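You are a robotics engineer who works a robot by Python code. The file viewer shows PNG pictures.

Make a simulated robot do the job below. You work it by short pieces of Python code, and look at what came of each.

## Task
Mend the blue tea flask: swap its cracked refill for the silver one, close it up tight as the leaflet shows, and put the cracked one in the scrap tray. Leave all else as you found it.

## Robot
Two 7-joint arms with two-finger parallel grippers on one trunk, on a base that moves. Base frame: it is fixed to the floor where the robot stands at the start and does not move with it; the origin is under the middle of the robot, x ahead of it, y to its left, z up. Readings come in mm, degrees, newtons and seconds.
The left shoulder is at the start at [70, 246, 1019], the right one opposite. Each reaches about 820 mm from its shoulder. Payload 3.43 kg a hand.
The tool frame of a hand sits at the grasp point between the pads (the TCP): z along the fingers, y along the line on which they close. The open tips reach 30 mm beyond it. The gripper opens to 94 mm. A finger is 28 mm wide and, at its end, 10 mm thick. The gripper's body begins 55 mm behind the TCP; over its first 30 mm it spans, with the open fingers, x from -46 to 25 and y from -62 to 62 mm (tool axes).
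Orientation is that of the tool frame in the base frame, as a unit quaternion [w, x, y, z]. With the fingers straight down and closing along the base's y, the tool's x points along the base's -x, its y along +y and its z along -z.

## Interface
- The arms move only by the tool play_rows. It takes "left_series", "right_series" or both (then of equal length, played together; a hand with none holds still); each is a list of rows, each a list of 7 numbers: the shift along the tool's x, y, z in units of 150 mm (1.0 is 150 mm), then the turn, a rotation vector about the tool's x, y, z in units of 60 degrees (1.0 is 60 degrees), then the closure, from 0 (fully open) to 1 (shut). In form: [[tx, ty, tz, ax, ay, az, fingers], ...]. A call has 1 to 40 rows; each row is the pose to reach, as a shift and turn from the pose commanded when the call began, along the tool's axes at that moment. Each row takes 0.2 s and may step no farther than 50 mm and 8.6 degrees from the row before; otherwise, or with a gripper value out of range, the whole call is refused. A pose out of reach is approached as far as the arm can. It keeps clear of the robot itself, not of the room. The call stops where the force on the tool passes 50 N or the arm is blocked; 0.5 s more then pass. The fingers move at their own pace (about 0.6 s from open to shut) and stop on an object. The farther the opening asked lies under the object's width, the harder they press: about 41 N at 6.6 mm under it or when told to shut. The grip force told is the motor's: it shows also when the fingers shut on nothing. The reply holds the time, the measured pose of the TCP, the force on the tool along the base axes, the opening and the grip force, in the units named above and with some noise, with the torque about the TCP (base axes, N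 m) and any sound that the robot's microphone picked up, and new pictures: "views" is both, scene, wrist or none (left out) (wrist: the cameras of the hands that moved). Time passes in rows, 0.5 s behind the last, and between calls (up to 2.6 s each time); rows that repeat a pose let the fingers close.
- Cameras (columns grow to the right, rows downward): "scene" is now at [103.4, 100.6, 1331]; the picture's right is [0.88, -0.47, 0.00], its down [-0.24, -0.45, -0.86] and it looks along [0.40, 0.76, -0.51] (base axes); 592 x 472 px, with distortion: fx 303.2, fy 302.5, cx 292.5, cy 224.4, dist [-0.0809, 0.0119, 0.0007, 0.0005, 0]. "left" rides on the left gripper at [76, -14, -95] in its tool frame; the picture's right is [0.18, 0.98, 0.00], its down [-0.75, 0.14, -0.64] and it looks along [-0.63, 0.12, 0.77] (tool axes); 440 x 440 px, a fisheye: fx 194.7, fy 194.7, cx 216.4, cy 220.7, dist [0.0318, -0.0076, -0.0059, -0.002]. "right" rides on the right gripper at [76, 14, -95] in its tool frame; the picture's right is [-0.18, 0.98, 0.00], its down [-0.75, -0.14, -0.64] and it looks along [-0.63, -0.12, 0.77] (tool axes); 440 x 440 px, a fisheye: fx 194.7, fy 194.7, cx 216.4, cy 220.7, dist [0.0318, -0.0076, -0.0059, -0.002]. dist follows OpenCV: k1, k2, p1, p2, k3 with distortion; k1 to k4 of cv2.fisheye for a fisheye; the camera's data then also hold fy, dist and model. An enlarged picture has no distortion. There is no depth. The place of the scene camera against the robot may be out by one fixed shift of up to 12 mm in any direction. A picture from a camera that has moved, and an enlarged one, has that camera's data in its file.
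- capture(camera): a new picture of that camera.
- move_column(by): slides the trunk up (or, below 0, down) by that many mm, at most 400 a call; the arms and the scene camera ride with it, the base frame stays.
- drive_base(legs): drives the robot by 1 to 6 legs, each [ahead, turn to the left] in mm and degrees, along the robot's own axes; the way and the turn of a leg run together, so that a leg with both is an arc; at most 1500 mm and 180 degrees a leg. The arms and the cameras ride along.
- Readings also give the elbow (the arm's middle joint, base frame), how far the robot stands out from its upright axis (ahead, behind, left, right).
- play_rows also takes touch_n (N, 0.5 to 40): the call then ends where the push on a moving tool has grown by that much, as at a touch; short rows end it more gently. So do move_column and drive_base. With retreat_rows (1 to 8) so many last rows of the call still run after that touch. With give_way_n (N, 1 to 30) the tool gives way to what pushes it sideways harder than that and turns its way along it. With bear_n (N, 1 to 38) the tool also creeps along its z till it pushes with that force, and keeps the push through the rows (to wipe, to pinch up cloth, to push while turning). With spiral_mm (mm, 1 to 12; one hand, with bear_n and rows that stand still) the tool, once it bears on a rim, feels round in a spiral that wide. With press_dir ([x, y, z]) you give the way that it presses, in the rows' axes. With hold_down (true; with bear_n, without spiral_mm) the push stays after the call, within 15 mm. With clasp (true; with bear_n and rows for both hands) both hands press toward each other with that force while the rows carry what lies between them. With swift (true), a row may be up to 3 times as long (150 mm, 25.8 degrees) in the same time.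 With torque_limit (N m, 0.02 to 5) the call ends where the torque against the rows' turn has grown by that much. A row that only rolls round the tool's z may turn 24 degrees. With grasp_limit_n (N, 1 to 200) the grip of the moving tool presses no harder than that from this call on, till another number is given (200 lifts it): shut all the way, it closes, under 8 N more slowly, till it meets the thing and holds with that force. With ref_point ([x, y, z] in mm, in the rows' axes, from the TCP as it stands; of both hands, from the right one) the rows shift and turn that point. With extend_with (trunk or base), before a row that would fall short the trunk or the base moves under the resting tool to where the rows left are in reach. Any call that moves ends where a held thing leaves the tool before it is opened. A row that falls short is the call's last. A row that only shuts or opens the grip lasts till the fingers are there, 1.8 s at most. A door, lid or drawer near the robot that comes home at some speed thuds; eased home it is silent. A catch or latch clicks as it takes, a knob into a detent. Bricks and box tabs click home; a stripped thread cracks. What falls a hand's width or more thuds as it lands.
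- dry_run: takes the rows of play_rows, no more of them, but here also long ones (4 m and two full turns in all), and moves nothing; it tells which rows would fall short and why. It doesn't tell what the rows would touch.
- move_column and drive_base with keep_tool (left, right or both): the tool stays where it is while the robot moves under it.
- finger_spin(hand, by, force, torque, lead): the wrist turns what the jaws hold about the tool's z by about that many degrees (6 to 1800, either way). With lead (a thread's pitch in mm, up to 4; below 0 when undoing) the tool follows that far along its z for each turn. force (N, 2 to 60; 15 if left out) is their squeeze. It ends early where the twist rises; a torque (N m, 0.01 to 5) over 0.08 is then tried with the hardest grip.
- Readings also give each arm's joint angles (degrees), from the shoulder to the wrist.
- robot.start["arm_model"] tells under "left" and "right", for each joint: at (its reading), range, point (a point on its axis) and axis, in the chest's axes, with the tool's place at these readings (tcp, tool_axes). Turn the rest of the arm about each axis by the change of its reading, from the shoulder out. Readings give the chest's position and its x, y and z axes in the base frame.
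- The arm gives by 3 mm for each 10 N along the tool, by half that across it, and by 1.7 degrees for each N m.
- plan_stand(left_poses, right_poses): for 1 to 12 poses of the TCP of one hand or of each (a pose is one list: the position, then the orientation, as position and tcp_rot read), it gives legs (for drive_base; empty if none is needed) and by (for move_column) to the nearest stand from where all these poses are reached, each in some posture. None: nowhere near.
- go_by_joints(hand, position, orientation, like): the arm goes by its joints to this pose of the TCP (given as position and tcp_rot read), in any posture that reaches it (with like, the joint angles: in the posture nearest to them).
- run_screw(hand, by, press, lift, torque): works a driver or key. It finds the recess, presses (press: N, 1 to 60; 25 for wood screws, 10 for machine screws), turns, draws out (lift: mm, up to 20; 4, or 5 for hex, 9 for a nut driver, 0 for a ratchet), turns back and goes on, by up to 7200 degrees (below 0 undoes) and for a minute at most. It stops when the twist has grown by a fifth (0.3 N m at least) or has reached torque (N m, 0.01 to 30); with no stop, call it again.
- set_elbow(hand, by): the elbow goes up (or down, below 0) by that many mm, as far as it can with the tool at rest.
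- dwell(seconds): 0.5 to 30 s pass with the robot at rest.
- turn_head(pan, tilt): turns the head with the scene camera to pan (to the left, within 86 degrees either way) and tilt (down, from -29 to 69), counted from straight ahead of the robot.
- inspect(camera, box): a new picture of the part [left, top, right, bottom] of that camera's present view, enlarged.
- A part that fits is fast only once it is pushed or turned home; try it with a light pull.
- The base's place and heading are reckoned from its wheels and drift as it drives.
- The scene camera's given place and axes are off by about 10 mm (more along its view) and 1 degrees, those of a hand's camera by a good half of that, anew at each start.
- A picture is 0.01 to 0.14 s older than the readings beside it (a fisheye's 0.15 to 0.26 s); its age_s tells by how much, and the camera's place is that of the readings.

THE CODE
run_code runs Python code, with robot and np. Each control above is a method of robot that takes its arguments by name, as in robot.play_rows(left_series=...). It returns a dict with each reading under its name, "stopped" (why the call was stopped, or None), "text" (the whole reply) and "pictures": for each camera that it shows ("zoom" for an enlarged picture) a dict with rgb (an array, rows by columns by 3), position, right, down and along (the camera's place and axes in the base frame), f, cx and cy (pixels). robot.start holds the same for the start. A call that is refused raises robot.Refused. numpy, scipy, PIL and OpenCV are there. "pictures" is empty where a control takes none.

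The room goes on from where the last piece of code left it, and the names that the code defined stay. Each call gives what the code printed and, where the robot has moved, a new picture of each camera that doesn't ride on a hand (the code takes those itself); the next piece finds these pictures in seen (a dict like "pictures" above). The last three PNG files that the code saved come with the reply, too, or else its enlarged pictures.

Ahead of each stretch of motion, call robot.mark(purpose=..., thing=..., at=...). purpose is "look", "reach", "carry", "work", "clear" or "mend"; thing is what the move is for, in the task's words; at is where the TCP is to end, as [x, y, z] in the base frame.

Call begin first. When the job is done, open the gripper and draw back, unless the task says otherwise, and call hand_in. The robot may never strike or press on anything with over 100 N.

Request:
begin()

```text
The code runs in /workdir/runs/start0.
t: 0.0
left_position: [187.1, 594.1, 1030.6]
left_tcp_rot: [0.001, 0.0, 1.0, 0.0]
left_contact_force: [0.1, -0.6, -0.4]
left_ft_torque: [-0.01, 0.01, 0.0]
left_opening: 93.8
left_grasp_force: 0.1
left_joint angles: [152.8, -2.4, -88.3, 107.5, 54.9, -90.4, -68.8]
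left_elbow: [203.1, 265.1, 1274.5]
right_position: [357.5, 15.9, 1103.5]
right_tcp_rot: [0.0, 0.0, 1.0, 0.0]
right_contact_force: [-0.5, 0.0, 0.7]
right_ft_torque: [0.03, -0.01, 0.0]
right_opening: 94.0
right_grasp_force: 0.1
right_joint angles: [140.3, 16.3, 82.8, 92.2, 98.5, 118.2, -144.5]
right_elbow: [257.3, -298.8, 1239.7]
trunk travel left (down, up): [-599.0, 241.0]
robot x, y, heading: [1.2, -0.6, -0.1]
stands out: [417.0, 272.0, 657.0, 362.0]
chest position: [0.2, -0.4, 1019.0]
chest axes: [[1.0, 0.0, -0.0001], [0.0, 1.0, -0.0002], [0.0001, 0.0002, 1.0]]
head pan, tilt: [62.1, 30.4]
at 0 s; pictures: scene
```

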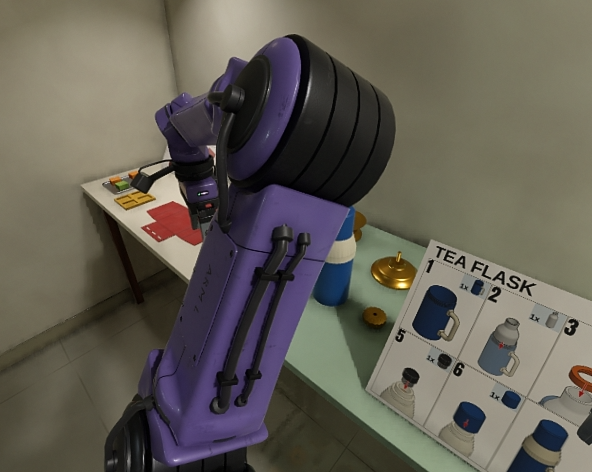

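```python
from PIL import Image
import json
print({k:(v if k not in('pictures','text') else None) for k,v in robot.start.items()})
def save(p,name,scale=1):
    im=Image.fromarray(p['rgb'])
    if scale!=1: im=im.resize((int(im.width*scale),int(im.height*scale)),Image.LANCZOS)
    im.save(name)
l=robot.capture(camera='left'); r=robot.capture(camera='right')
print(l['pictures'].keys(), {k:v for k,v in l['pictures']['left'].items() if k!='rgb'})
save(l['pictures']['left'],'l.png',2); save(r['pictures']['right'],'r.png',2)
z=robot.inspect(camera='scene',box=[360,230,592,472]); save(z['pictures']['zoom'],'z.png')
print({k:v for k,v in z['pictures']['zoom'].items() if k!='rgb'}, z['pictures']['zoom']['rgb'].shape)
```

```text
{'stopped': None, 'text': None, 't': 0.0, 'left_position': [187.1, 594.1, 1030.6], 'left_tcp_rot': [0.001, 0.0, 1.0, 0.0], 'left_contact_force': [0.1, -0.6, -0.4], 'left_ft_torque': [-0.01, 0.01, 0.0], 'left_opening': 93.8, 'left_grasp_force': 0.1, 'left_joint angles': [152.8, -2.4, -88.3, 107.5, 54.9, -90.4, -68.8], 'left_elbow': [203.1, 265.1, 1274.5], 'right_position': [357.5, 15.9, 1103.5], 'right_tcp_rot': [0.0, 0.0, 1.0, 0.0], 'right_contact_force': [-0.5, 0.0, 0.7], 'right_ft_torque': [0.03, -0.01, 0.0], 'right_opening': 94.0, 'right_grasp_force': 0.1, 'right_joint angles': [140.3, 16.3, 82.8, 92.2, 98.5, 118.2, -144.5], 'right_elbow': [257.3, -298.8, 1239.7], 'trunk travel left (down, up)': [-599.0, 241.0], 'robot x, y, heading': [1.2, -0.6, -0.1], 'stands out': [417.0, 272.0, 657.0, 362.0], 'chest position': [0.2, -0.4, 1019.0], 'chest axes': [[1.0, 0.0, -0.0001], [0.0, 1.0, -0.0002], [0.0001, 0.0002, 1.0]], 'head pan, tilt': [62.1, 30.4], 'pictures': None, 'arm_model': {'left': {'at': [152.85, -2.43, -88.26, 107.46, 54.88, -90.41, -68.77], 'range':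 [[-66.0, 170.0], [-23.0, 147.0], [-147.0, 147.0], [2.0, 144.0], [-164.0, 164.0], [-164.0, 164.0], [-172.0, 172.0]], 'point': [[69.9, 176.9, 0.1], [69.9, 246.1, 0.1], [109.5, 242.4, 77.3], [203.3, 263.4, 258.2], [206.7, 374.5, 257.5], [185.6, 594.0, 202.0], [185.6, 594.1, 147.0]], 'axis': [[0.0, -1.0, -0.0002], [-0.8899, -0.0001, 0.4562], [-0.4558, 0.0425, -0.8891], [-0.8889, 0.0303, 0.4572], [0.0925, -0.9654, 0.2439], [0.8069, -0.3144, 0.5001], [-0.0002, -0.0009, 1.0]], 'slides': [False, False, False, False, False, False, False], 'tcp': [185.7, 594.2, 12.0], 'tool_axes': [[-1.0, 0.0006, -0.0002], [0.0006, 1.0, 0.0009], [0.0002, 0.0009, -1.0]]}, 'right': {'at': [140.33, 16.29, 82.76, 92.19, 98.49, 118.23, -144.54], 'range': [[-66.0, 170.0], [-23.0, 147.0], [-147.0, 147.0], [2.0, 144.0], [-164.0, 164.0], [-164.0, 164.0], [-172.0, 172.0]], 'point': [[69.9, -177.2, 0.0], [69.9, -246.4, 0.0], [123.1, -270.8, 64.2], [255.4, -299.4, 217.9], [300.8, -203.7, 251.3], [357.9, 15.2, 275.3], [357.9, 15.2, 220.3]], 'axis': [[0.0, -1.0, -0.0002], [0.7698, 0.0001, -0.6382], [0.6126, -0.2806, 0.7389], [-0.7411, 0.1209, 0.6604], [0.251, 0.9622, 0.1056], [-0.5025, 0.7057, -0.4994], [0.0, 0.0011, -1.0]], 'slides': [False, False, False, False, False, False, False], 'tcp': [357.9, 15.4, 85.3], 'tool_axes': [[-1.0, -0.0003, 0.0], [-0.0003, 1.0, 0.0011], [0.0, 0.0011, -1.0]]}}}
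dict_keys(['left']) {'position': array([ 109.7,  581.8, 1125. ]), 'right': array([-1.818e-01,  9.833e-01,  6.000e-04]), 'down': array([0.754, 0.139, 0.642]), 'along': array([ 0.6312,  0.1172, -0.7667]), 'f': 194.7, 'cx': 216.4, 'cy': 220.7, 'fy': 194.7, 'dist': array([ 0.0318, -0.0076, -0.0059, -0.002 ]), 'model': 'fisheye', 'age_s': 0.178}
{'position': array([ 103.4,  100.6, 1331. ]), 'right': array([ 0.8835, -0.4684,  0.    ]), 'down': array([-0.2372, -0.4474, -0.8623]), 'along': array([ 0.4039,  0.7618, -0.5064]), 'f': 526.5, 'cx': -17.8, 'cy': -9.9, 'age_s': 0.035} (476, 592, 3)
at 0 s; pictures: l.png, r.png, z.png
```

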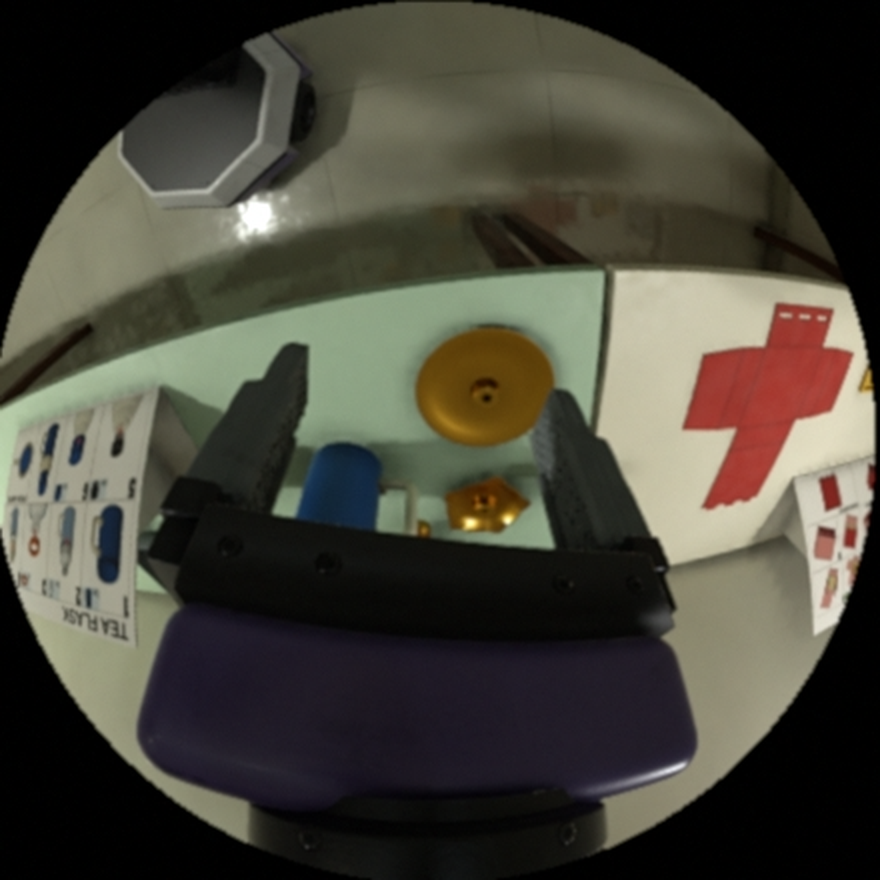

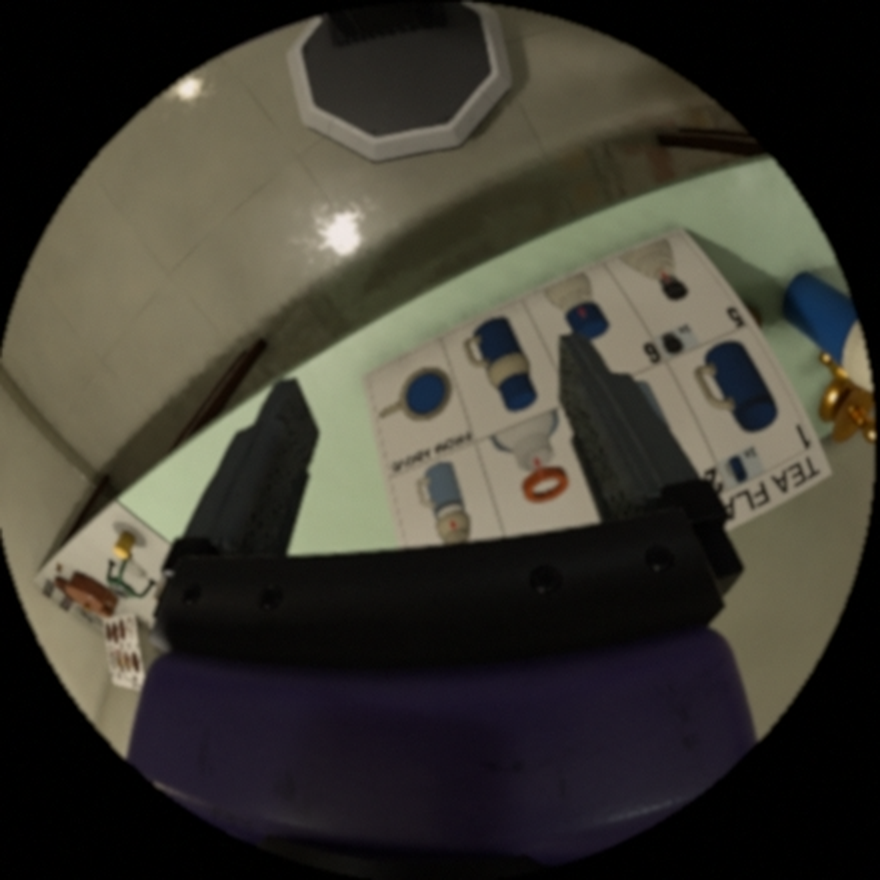

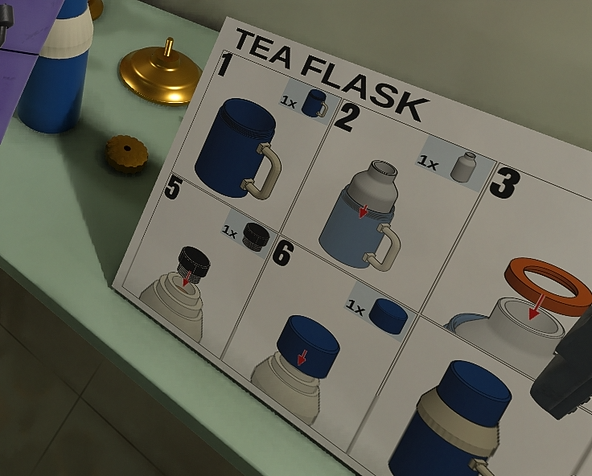

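```python
robot.mark(purpose="look",thing="leaflet, silver refill and scrap tray",at=[357.5,15.9,1103.5])
h=robot.turn_head(pan=15,tilt=35)
print(h['text'])
save(h['pictures']['scene'],'s.png',2)
```

```text
t: 1.6
left_position: [187.1, 594.1, 1030.6]
left_tcp_rot: [0.001, 0.0, 1.0, 0.0]
left_contact_force: [0.1, 0.0, 0.0]
left_ft_torque: [0.04, -0.01, 0.03]
left_opening: 93.8
left_grasp_force: 0.2
left_joint angles: [152.8, -2.4, -88.3, 107.5, 54.9, -90.4, -68.8]
left_elbow: [203.1, 265.1, 1274.5]
right_position: [357.5, 15.9, 1103.5]
right_tcp_rot: [0.0, 0.0, 1.0, 0.0]
right_contact_force: [0.8, 0.2, 0.4]
right_ft_torque: [0.02, 0.03, 0.06]
right_opening: 94.0
right_grasp_force: 0.0
right_joint angles: [140.3, 16.3, 82.8, 92.2, 98.5, 118.2, -144.5]
right_elbow: [257.3, -298.8, 1239.7]
trunk travel left (down, up): [-599.0, 241.0]
robot x, y, heading: [1.2, -0.6, -0.1]
stands out: [417.0, 272.0, 657.0, 362.0]
chest position: [0.2, -0.4, 1019.0]
chest axes: [[1.0, 0.0, -0.0001], [0.0, 1.0, -0.0002], [0.0001, 0.0002, 1.0]]
head pan, tilt: [15.0, 34.9]
at 2 s; pictures: scene, s.png
```

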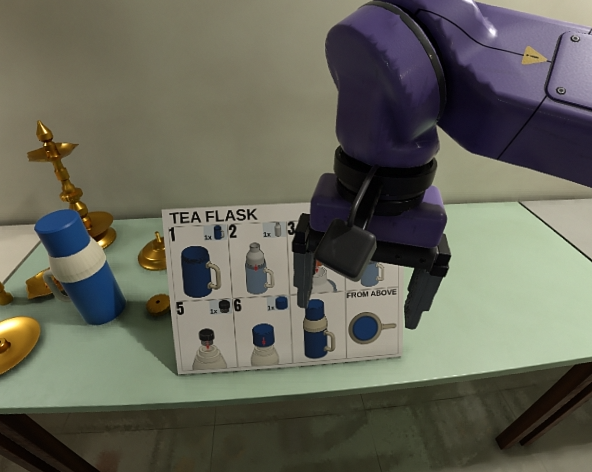

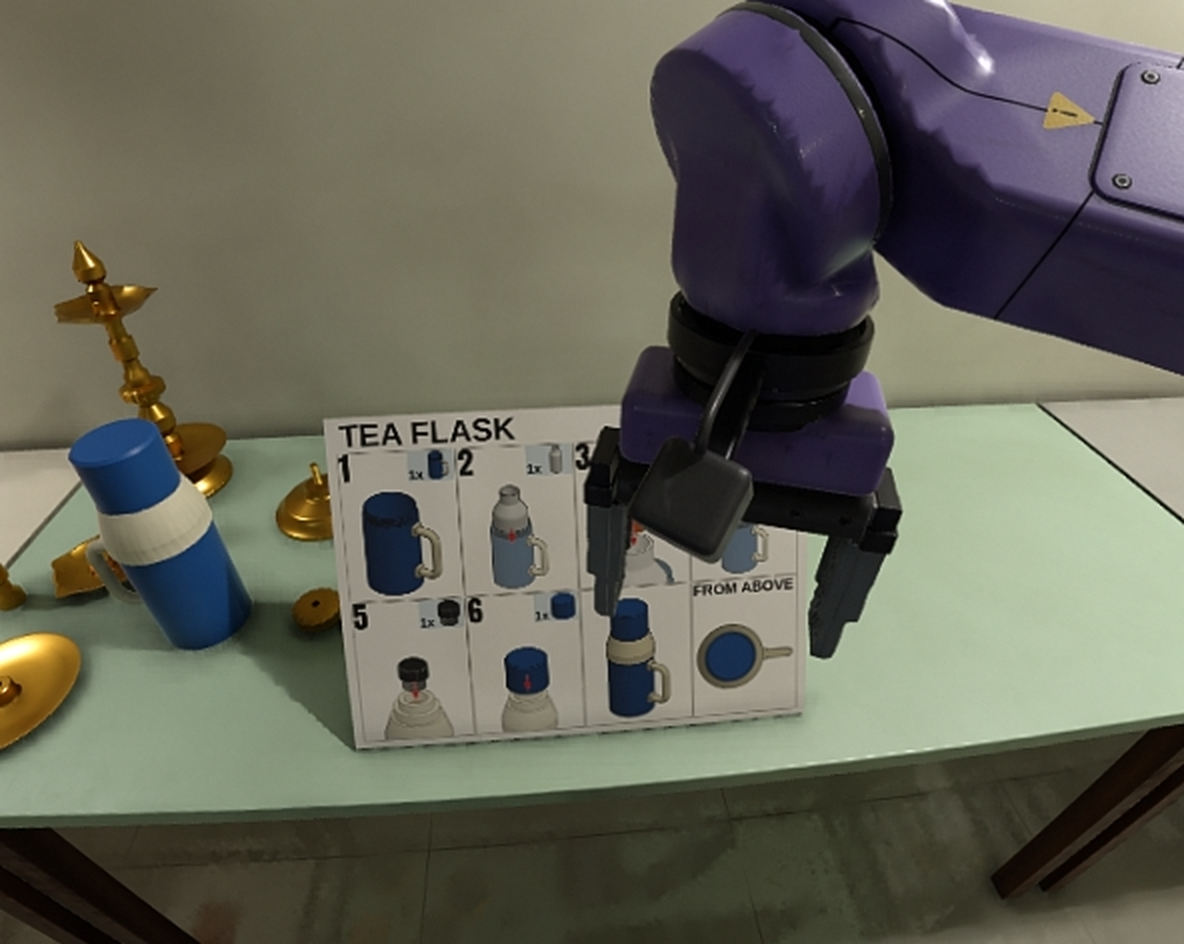

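```python
S0=robot.start['pictures']['scene']; S1=h['pictures']['scene']
L0=l['pictures']['left']; R0=r['pictures']['right']
z=robot.inspect(camera='scene',box=[150,190,410,385]); save(z['pictures']['zoom'],'z.png',2)
z2=robot.inspect(camera='scene',box=[0,190,180,350]); save(z2['pictures']['zoom'],'z2.png',2); Z1=z2['pictures']['zoom']
h=robot.turn_head(pan=-55,tilt=28)
S2=h['pictures']['scene']
save(S2,'s.png',2)
```

```text
at 3 s; pictures: scene, z.png, z2.png, s.png
```

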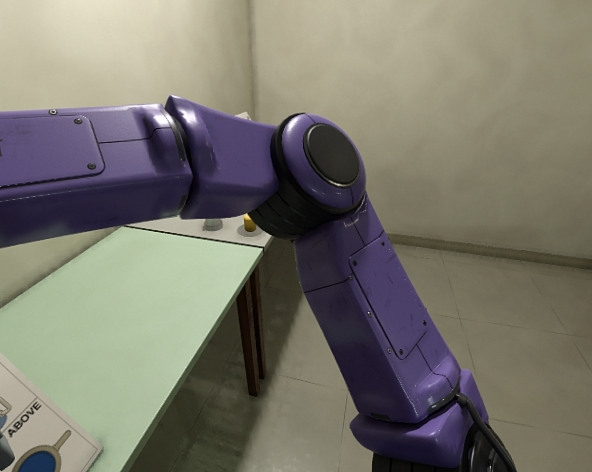

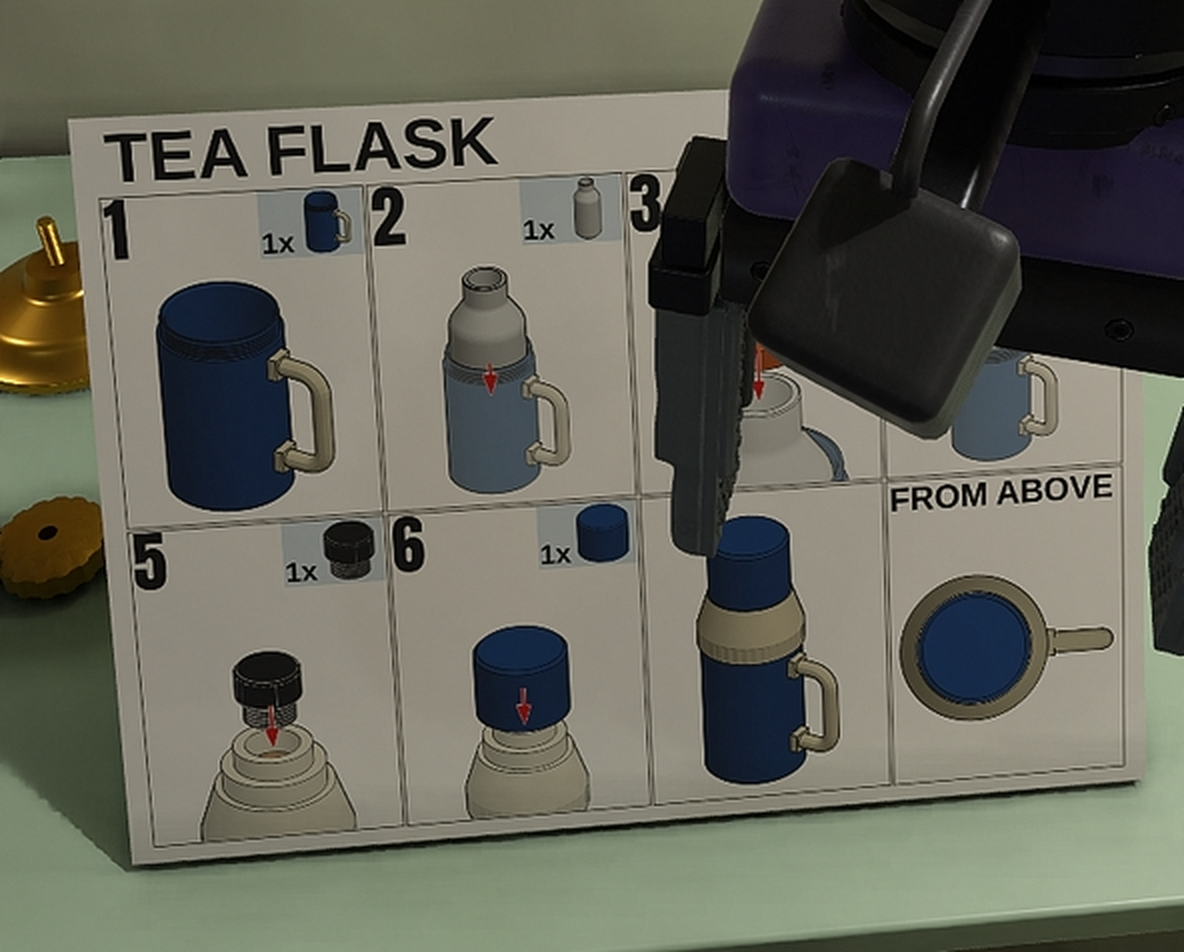

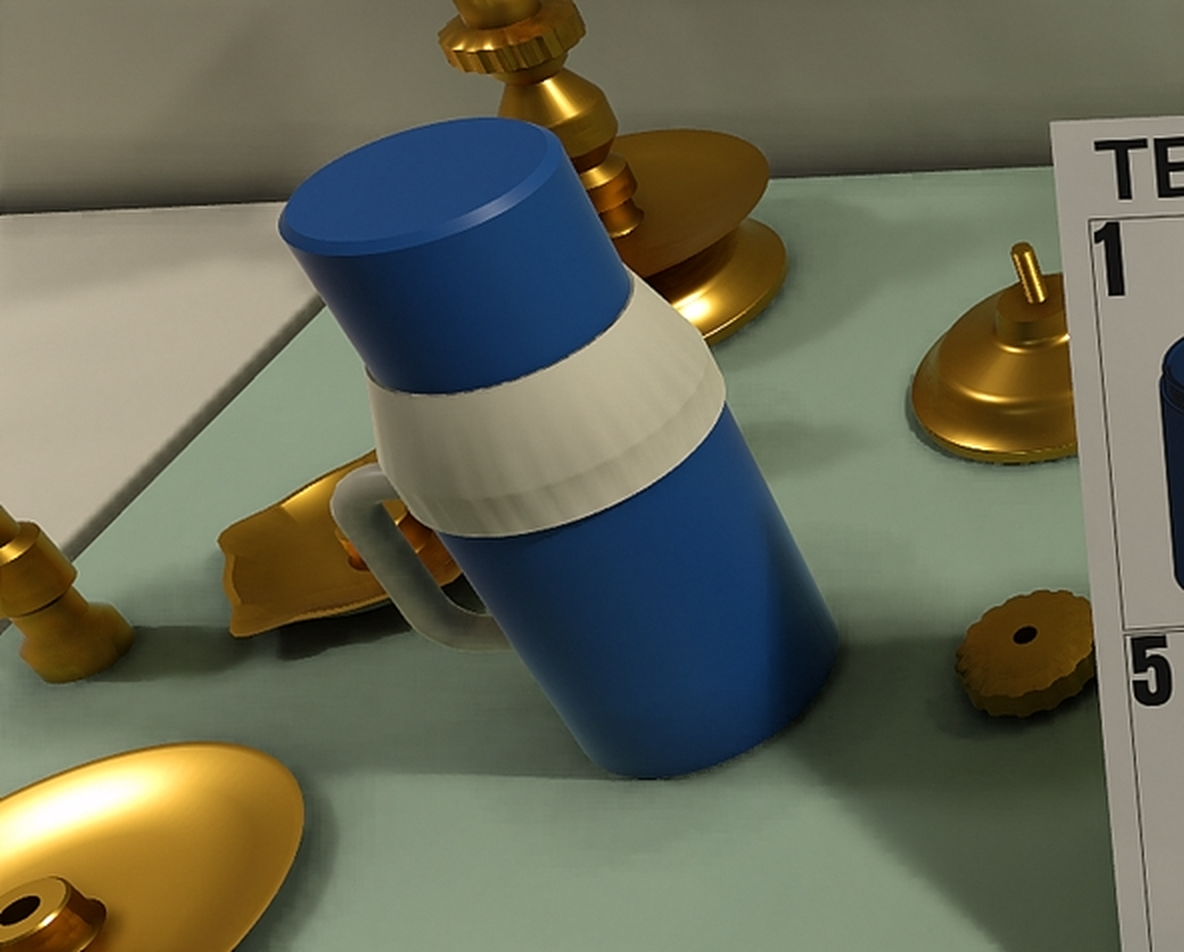

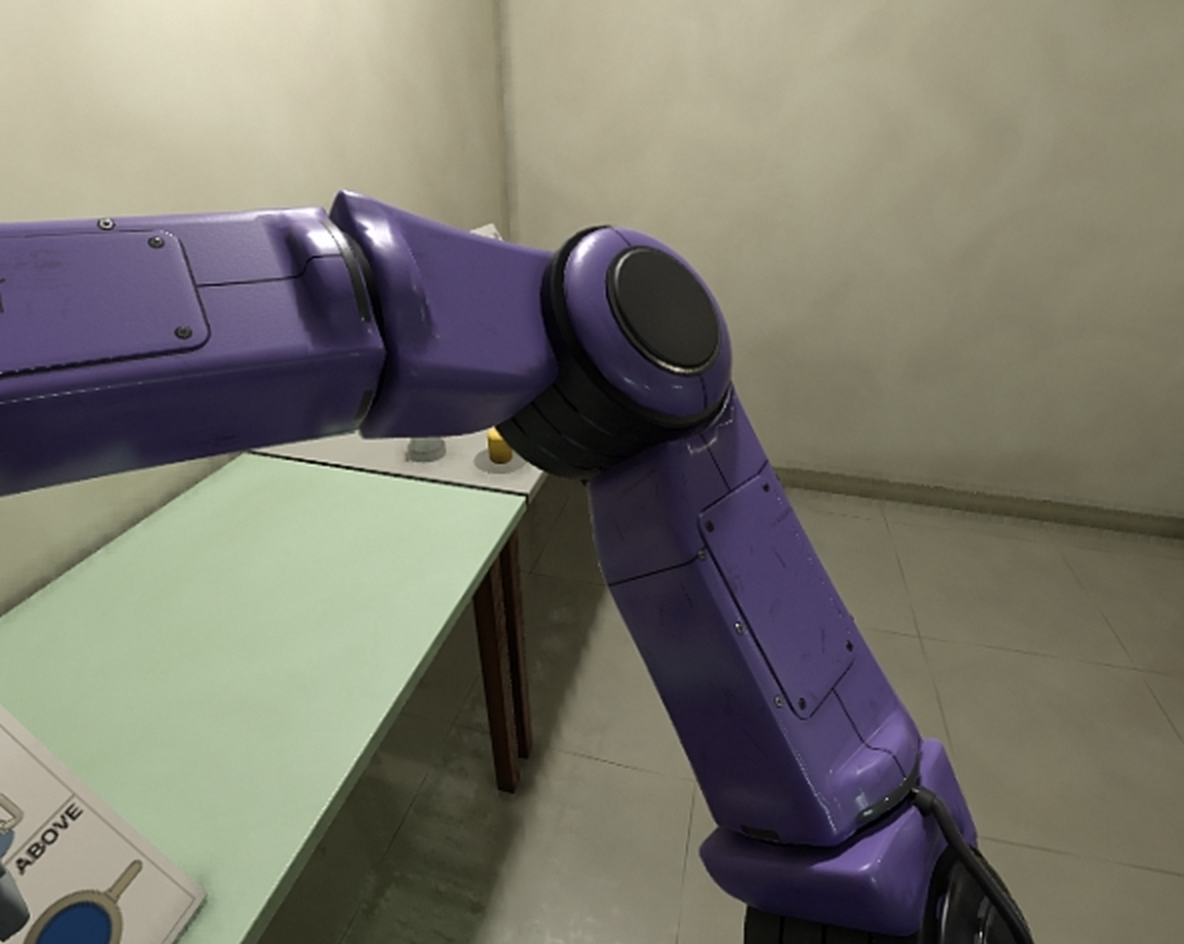

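```python
import cv2
from scipy.spatial.transform import Rotation as Rot
np.set_printoptions(precision=1,suppress=True)
def ray(p,u,v):
    fx=p['f']; fy=p.get('fy',fx)
    K=np.array([[fx,0,p['cx']],[0,fy,p['cy']],[0,0,1.]])
    pt=np.array([[[u,v]]],float)
    if p.get('model')=='fisheye':
        x=(u-p['cx'])/fx; y=(v-p['cy'])/fy; td=np.hypot(x,y); k=p['dist']; t=td
        for _ in range(30):
            f_=t*(1+k[0]*t**2+k[1]*t**4+k[2]*t**6+k[3]*t**8)-td
            d=1+3*k[0]*t**2+5*k[1]*t**4+7*k[2]*t**6+9*k[3]*t**8
            t-=f_/d
        s=np.sin(t)/max(td,1e-9); c=np.array([x*s,y*s,np.cos(t)])
    elif 'dist' in p and p['dist'] is not None:
        q=cv2.undistortPoints(pt,K,np.array(p['dist'],float))[0,0]; c=np.array([q[0],q[1],1])
    else:
        c=np.array([(u-p['cx'])/fx,(v-p['cy'])/fy,1])
    d=c[0]*np.array(p['right'])+c[1]*np.array(p['down'])+c[2]*np.array(p['along'])
    return np.array(p['position'],float),d/np.linalg.norm(d)
def proj(p,X):
    X=np.atleast_2d(np.array(X,float))-np.array(p['position'])
    c=np.stack([X@np.array(p['right']),X@np.array(p['down']),X@np.array(p['along'])],1)
    fx=p['f']; fy=p.get('fy',fx)
    if p.get('model')=='fisheye':
        r=np.hypot(c[:,0],c[:,1]); t=np.arctan2(r,c[:,2]); k=p['dist']
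        td=t*(1+k[0]*t**2+k[1]*t**4+k[2]*t**6+k[3]*t**8)
        x=c[:,0]/np.maximum(r,1e-9)*td; y=c[:,1]/np.maximum(r,1e-9)*td
    else:
        x=c[:,0]/c[:,2]; y=c[:,1]/c[:,2]
        if 'dist' in p and p['dist'] is not None:
            k1,k2,p1,p2,k3=p['dist']; r2=x*x+y*y; m=1+k1*r2+k2*r2*r2+k3*r2**3
            x,y=x*m+2*p1*x*y+p2*(r2+2*x*x), y*m+p1*(r2+2*y*y)+2*p2*x*y
    return np.stack([fx*x+p['cx'],fy*y+p['cy']],1)
def tri(obs):
    A=np.zeros((3,3)); b=np.zeros(3); rs=[ray(*o) for o in obs]
    for o,d in rs:
        M=np.eye(3)-np.outer(d,d); A+=M; b+=M@o
    X=np.linalg.solve(A,b)
    return X,np.array([np.linalg.norm(np.cross(X-o,d)) for o,d in rs])
def onz(p,u,v,z):
    o,d=ray(p,u,v); return o+d*(z-o[2])/d[2]
print({k:v for k,v in S1.items() if k!='rgb'})
print('leaf BL',tri([(S0,365,390),(S1,177.5,375),(R0,341.5,114.5),(L0,80,193.5)]))
print('leaf BR',tri([(S1,401,357),(S2,103,448),(R0,181,189)]))
print('leaf TL',tri([(S0,430,239.5),(S1,162,209.5),(R0,415,236),(L0,68,322)]))
print('gear',tri([(S0,374,314),(S1,158,303)]))
print('lampbase pin',tri([(S0,399,252),(S1,157.5,232)]))
```

```text
{'position': array([ 156.7,   28.8, 1322.2]), 'right': array([ 0.3, -1. ,  0. ]), 'down': array([-0.6, -0.1, -0.8]), 'along': array([ 0.8,  0.2, -0.6]), 'f': 303.2, 'cx': 292.5, 'cy': 224.4, 'fy': 302.5, 'dist': array([-0.1,  0. ,  0. ,  0. ,  0. ]), 'model': 'radial', 'age_s': 0.024}
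leaf BL (array([367.7, 304.9, 790.5]), array([10.1,  6.3,  6.3,  6. ]))
leaf BR (array([ 519.8, -101.6,  775.6]), array([12. ,  6.5,  8.1]))
leaf TL (array([ 507.6,  352.8, 1047.5]), array([13.1,  8.6,  6.7, 13.1]))
gear (array([574.3, 511.8, 699.9]), array([1.8, 1.8]))
lampbase pin (array([787.6, 646. , 755.1]), array([0.3, 0.3]))
at 3 s; pictures: none, as the robot has not moved
```

```python
np.set_printoptions(precision=2,suppress=True)
zt=780
for n,p,u,v in [('front edge',S1,0,409),('front edge',S1,300,398),('front edge',S1,590,358),('corner FR',S2,263,249),('corner BR',S2,123,227),('corner BR',S1,519,202),('corner FL',L0,303,134),('back',S1,140,218),
  ('flask base front',S1,102,323),('flask base right',S1,126,303),('flask base',S0,332,306),('flask base',L0,172,222),('gear',S1,158,306),('lampbase',S1,160,258),('leafBL',S1,177.5,375),('leafBR',S1,401,357),('dish',L0,242,195),('star',L0,243,252)]:
    print(n,onz(p,u,v,zt))
def topdown(p,z,x0,x1,y0,y1,res=2):
    xs=np.arange(x1,x0,-res); ys=np.arange(y1,y0,-res)
    X,Y=np.meshgrid(xs,ys,indexing='ij')
    P=np.stack([X.ravel(),Y.ravel(),np.full(X.size,z)],1)
    uv=proj(p,P).astype(np.float32)
    D=P-p['position']; cs=D@p['along']/np.linalg.norm(D,axis=1)
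    uv[cs<(0.3 if p.get('model')=='fisheye' else 0.5)]=-1
    im=cv2.remap(np.ascontiguousarray(p['rgb']),uv[:,0].reshape(X.shape),uv[:,1].reshape(X.shape),cv2.INTER_CUBIC)
    for x in np.arange(np.ceil(x0/100)*100,x1,100):
        r_=int((x1-x)/res); cv2.line(im,(0,r_),(im.shape[1],r_),(255,255,0),1); cv2.putText(im,str(int(x)),(2,r_-2),0,0.4,(255,0,0),1)
    for y in np.arange(np.ceil(y0/100)*100,y1,100):
        c_=int((y1-y)/res); cv2.line(im,(c_,0),(c_,im.shape[0]),(255,255,0),1); cv2.putText(im,str(int(y)),(c_+2,12),0,0.4,(255,0,0),1)
    return im
Image.fromarray(topdown(S1,zt,-100,1400,-1000,1100,2)).save('t1.png')
Image.fromarray(topdown(L0,zt,-100,1400,-1000,1100,2)).save('t2.png')
z=robot.inspect(camera='right',box=[10,230,110,360]); save(z['pictures']['zoom'],'z.png',2)
```

```text
front edge [224.16 580.79 780.  ]
front edge [399.74  80.54 780.  ]
front edge [ 606.62 -473.53  780.  ]
corner FR [ 698.57 -748.42  780.  ]
corner BR [1255.62 -549.25  780.  ]
corner BR [1263.43 -537.37  780.  ]
corner FL [158.95 754.06 780.  ]
back [812.57 725.03 780.  ]
flask base front [433.64 535.42 780.  ]
flask base right [497.16 521.62 780.  ]
flask base [442.2  531.34 780.  ]
flask base [416.67 532.17 780.  ]
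gear [511.22 442.87 780.  ]
lampbase [657.68 538.51 780.  ]
leafBL [378.51 309.6  780.  ]
leafBR [524.81 -91.35 780.  ]
dish [314.72 674.63 780.  ]
star [489.56 725.65 780.  ]
at 3 s; pictures: t1.png, t2.png, z.png
```

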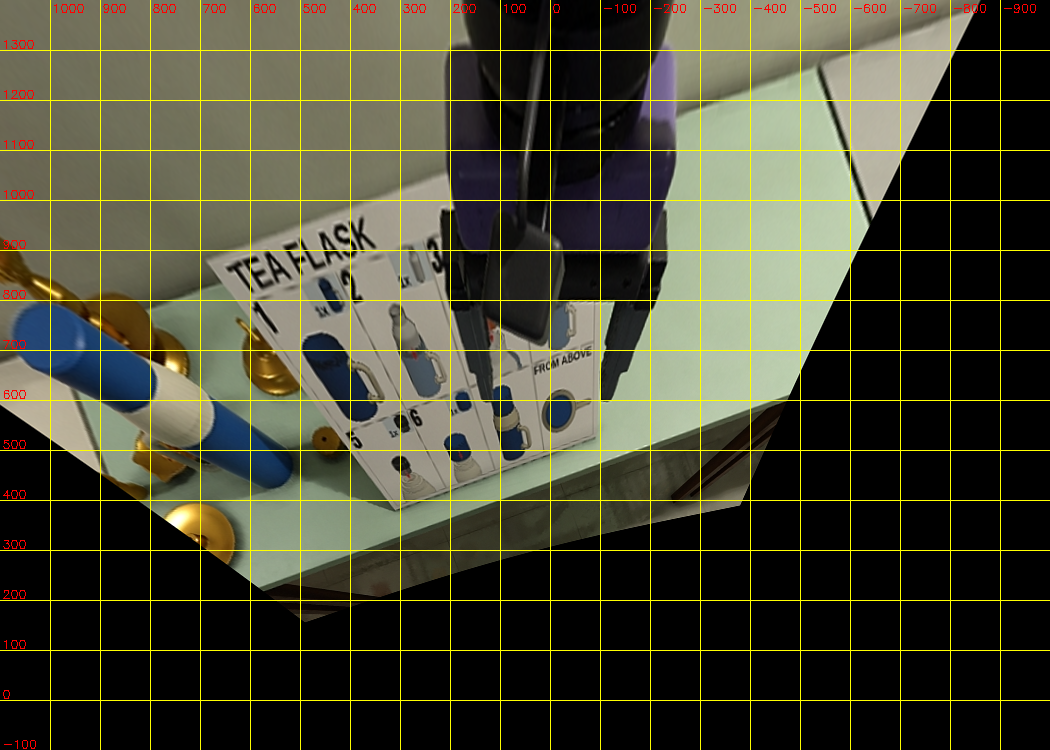

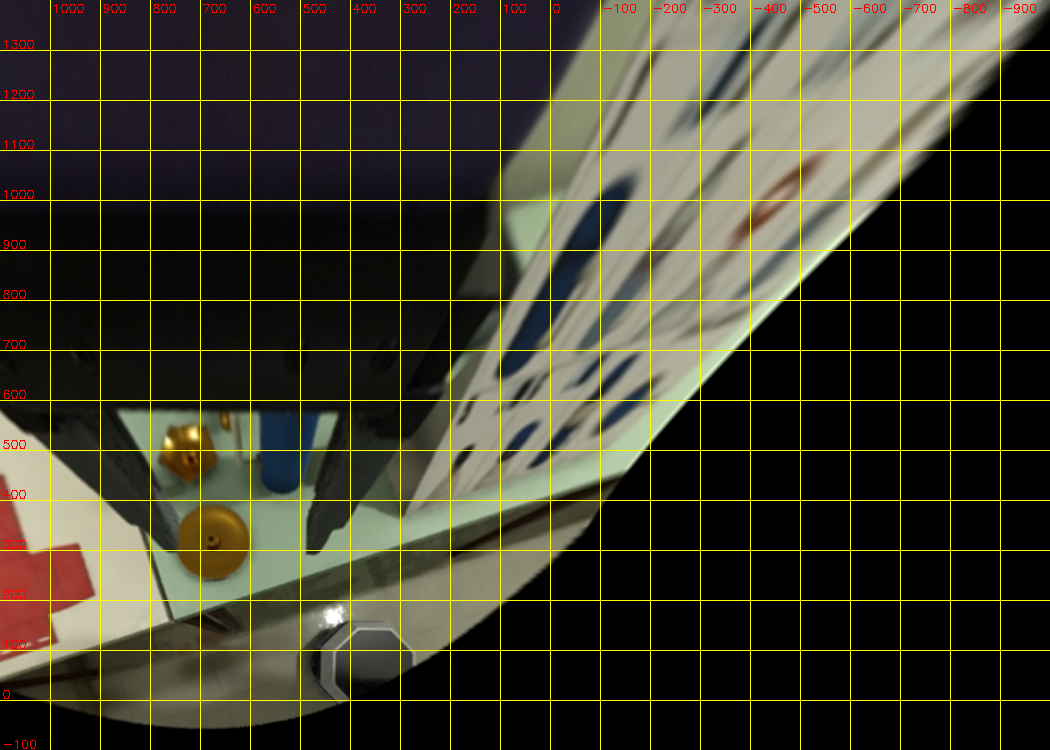

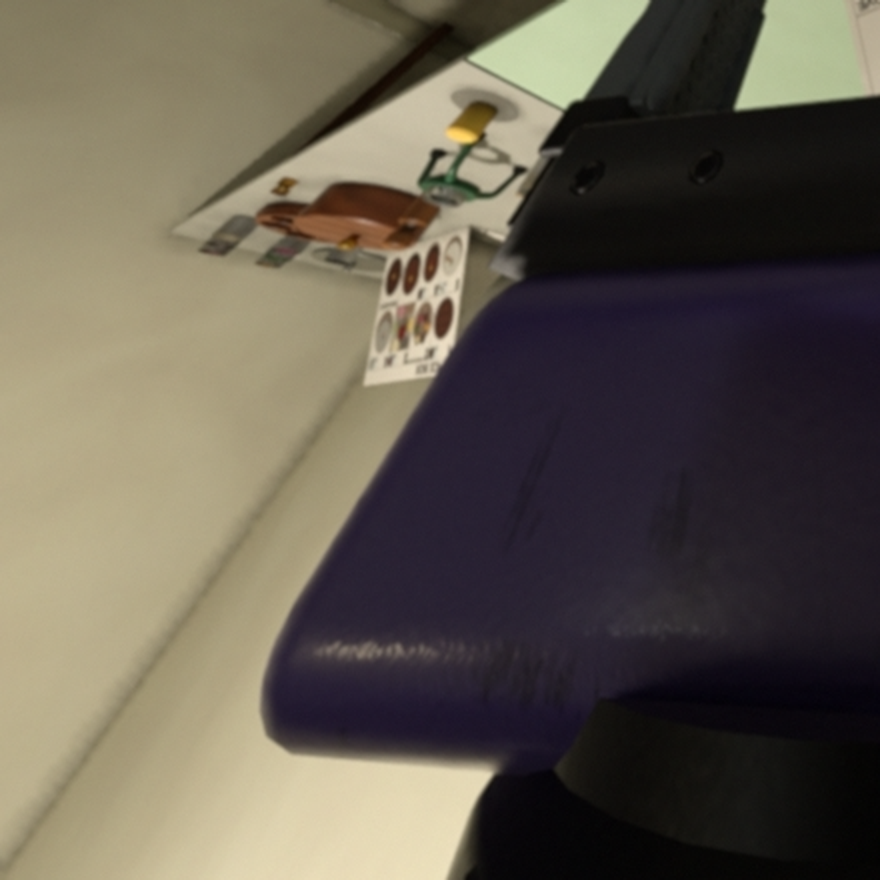

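```python
robot.mark(purpose="look",thing="silver refill and scrap tray behind the leaflet",at=[357.5,15.9,1333])
m=robot.move_column(by=230)
h=robot.turn_head(pan=28,tilt=48)
print(h['text'])
S3=h['pictures']['scene']; save(S3,'s.png',2)
L3=robot.capture(camera='left')['pictures']['left']; R3=robot.capture(camera='right')['pictures']['right']
save(L3,'l.png',2); save(R3,'r.png',2)
```

```text
t: 8.7
left_position: [185.3, 594.4, 1261.3]
left_tcp_rot: [0.001, 0.0, 1.0, 0.0]
left_contact_force: [-0.1, -0.6, 0.2]
left_ft_torque: [0.0, -0.01, 0.0]
left_opening: 93.8
left_grasp_force: 0.0
left_joint angles: [152.9, -2.4, -88.2, 107.4, 54.8, -90.4, -68.7]
left_elbow: [203.5, 265.0, 1506.4]
right_position: [358.5, 15.7, 1334.8]
right_tcp_rot: [0.0, 0.0, 1.0, 0.0]
right_contact_force: [-1.4, 0.5, -0.4]
right_ft_torque: [-0.01, 0.05, 0.01]
right_opening: 94.0
right_grasp_force: 0.0
right_joint angles: [140.3, 16.2, 82.7, 92.1, 98.5, 118.3, -144.6]
right_elbow: [256.5, -300.9, 1467.3]
trunk travel left (down, up): [-829.0, 11.0]
robot x, y, heading: [1.2, -0.6, -0.1]
stands out: [417.0, 272.0, 656.0, 361.0]
chest position: [-0.3, 0.7, 1248.8]
chest axes: [[1.0, 0.0, -0.0001], [0.0, 1.0, -0.0002], [0.0001, 0.0002, 1.0]]
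head pan, tilt: [27.9, 48.0]
at 9 s; pictures: scene, s.png, l.png, r.png
```

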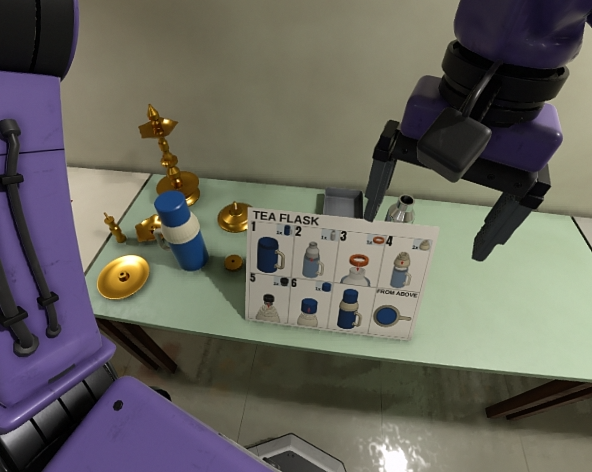

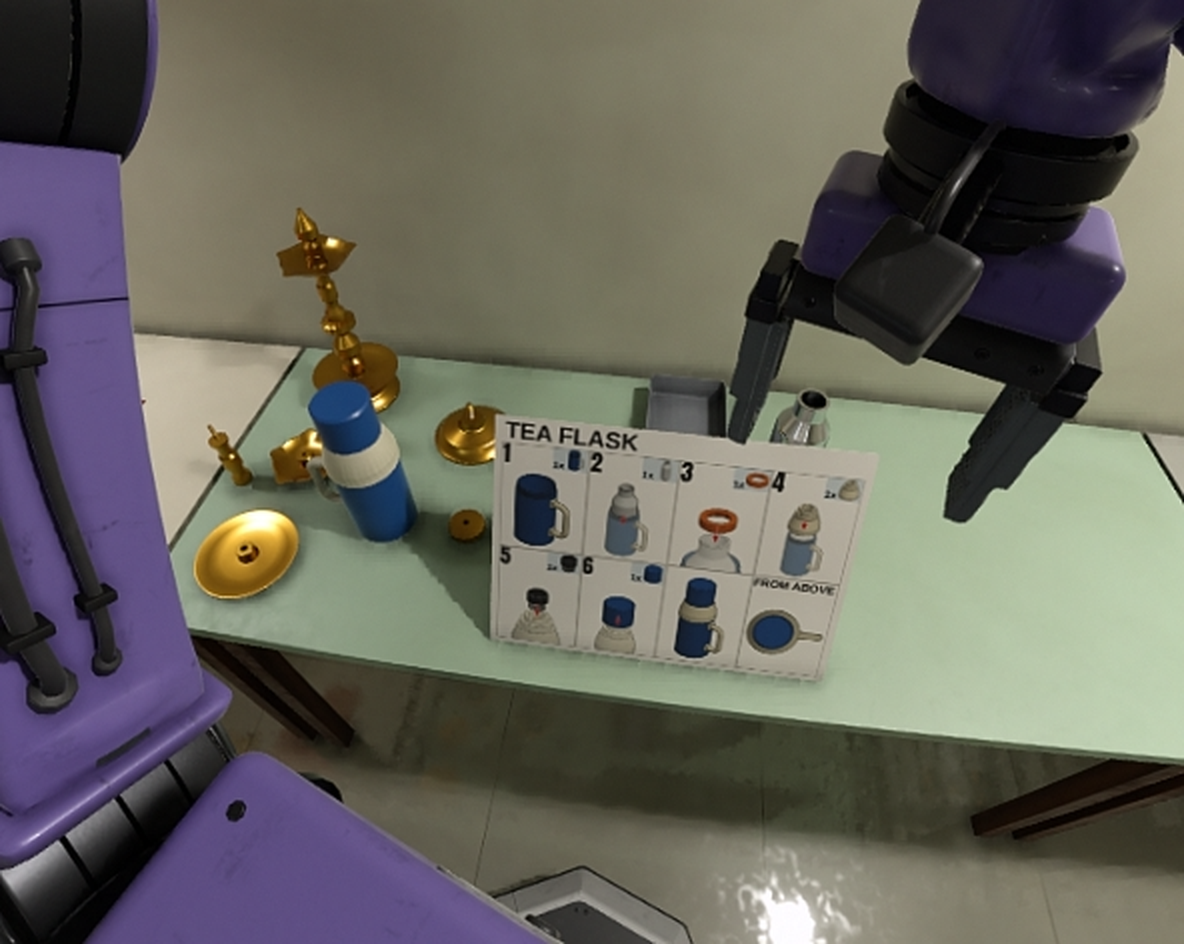

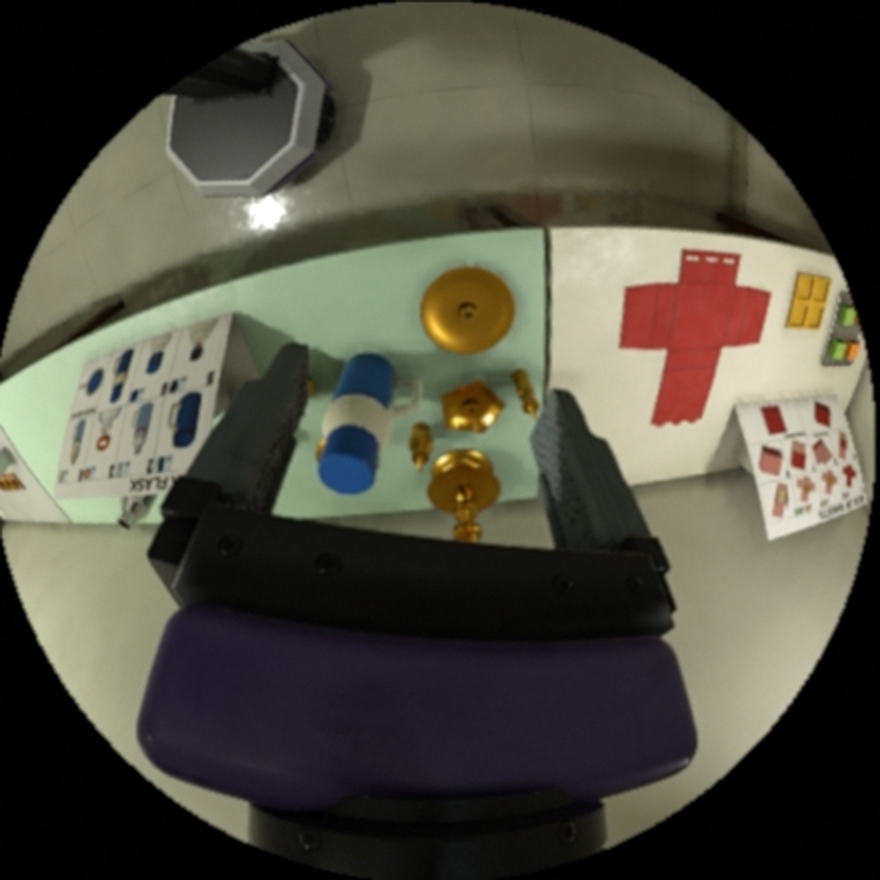

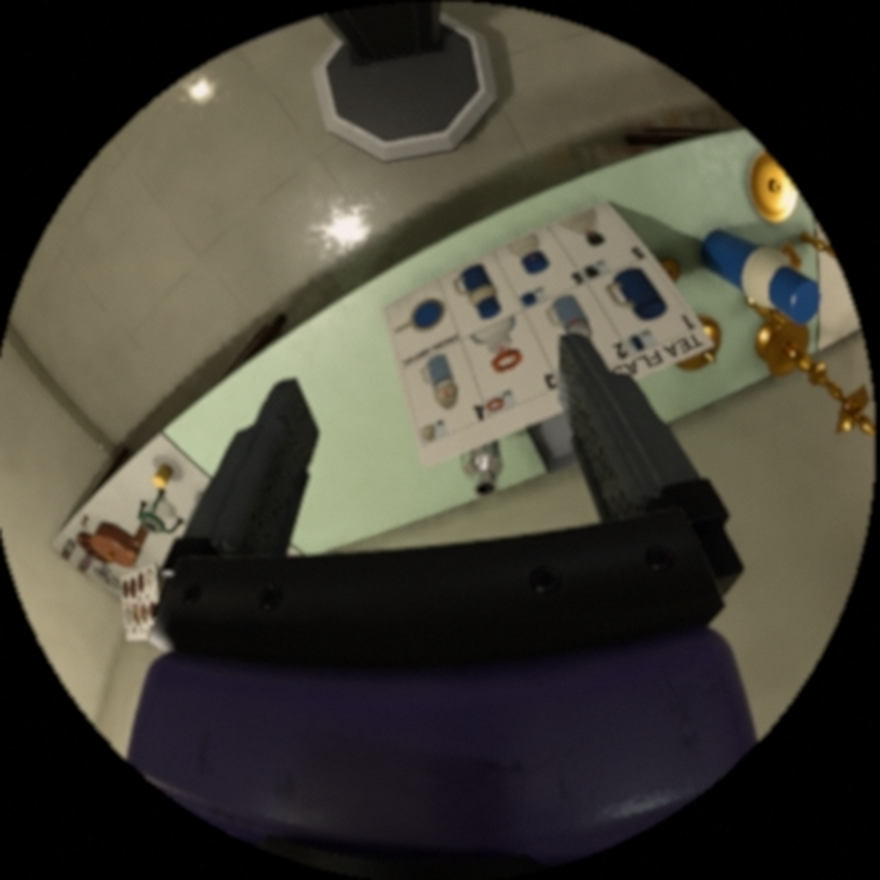

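```python
def zoom(cam,box,name=None,sc=2):
    p=robot.inspect(camera=cam,box=[int(b) for b in box])['pictures']['zoom']
    if name: save(p,name,sc)
    return p
Za=zoom('scene',[330,215,445,300],'a.png')
Zb=zoom('scene',[305,170,425,250],'b.png')
Zc=zoom('scene',[120,180,240,280],'c.png')
```

```text
at 9 s; pictures: a.png, b.png, c.png
```

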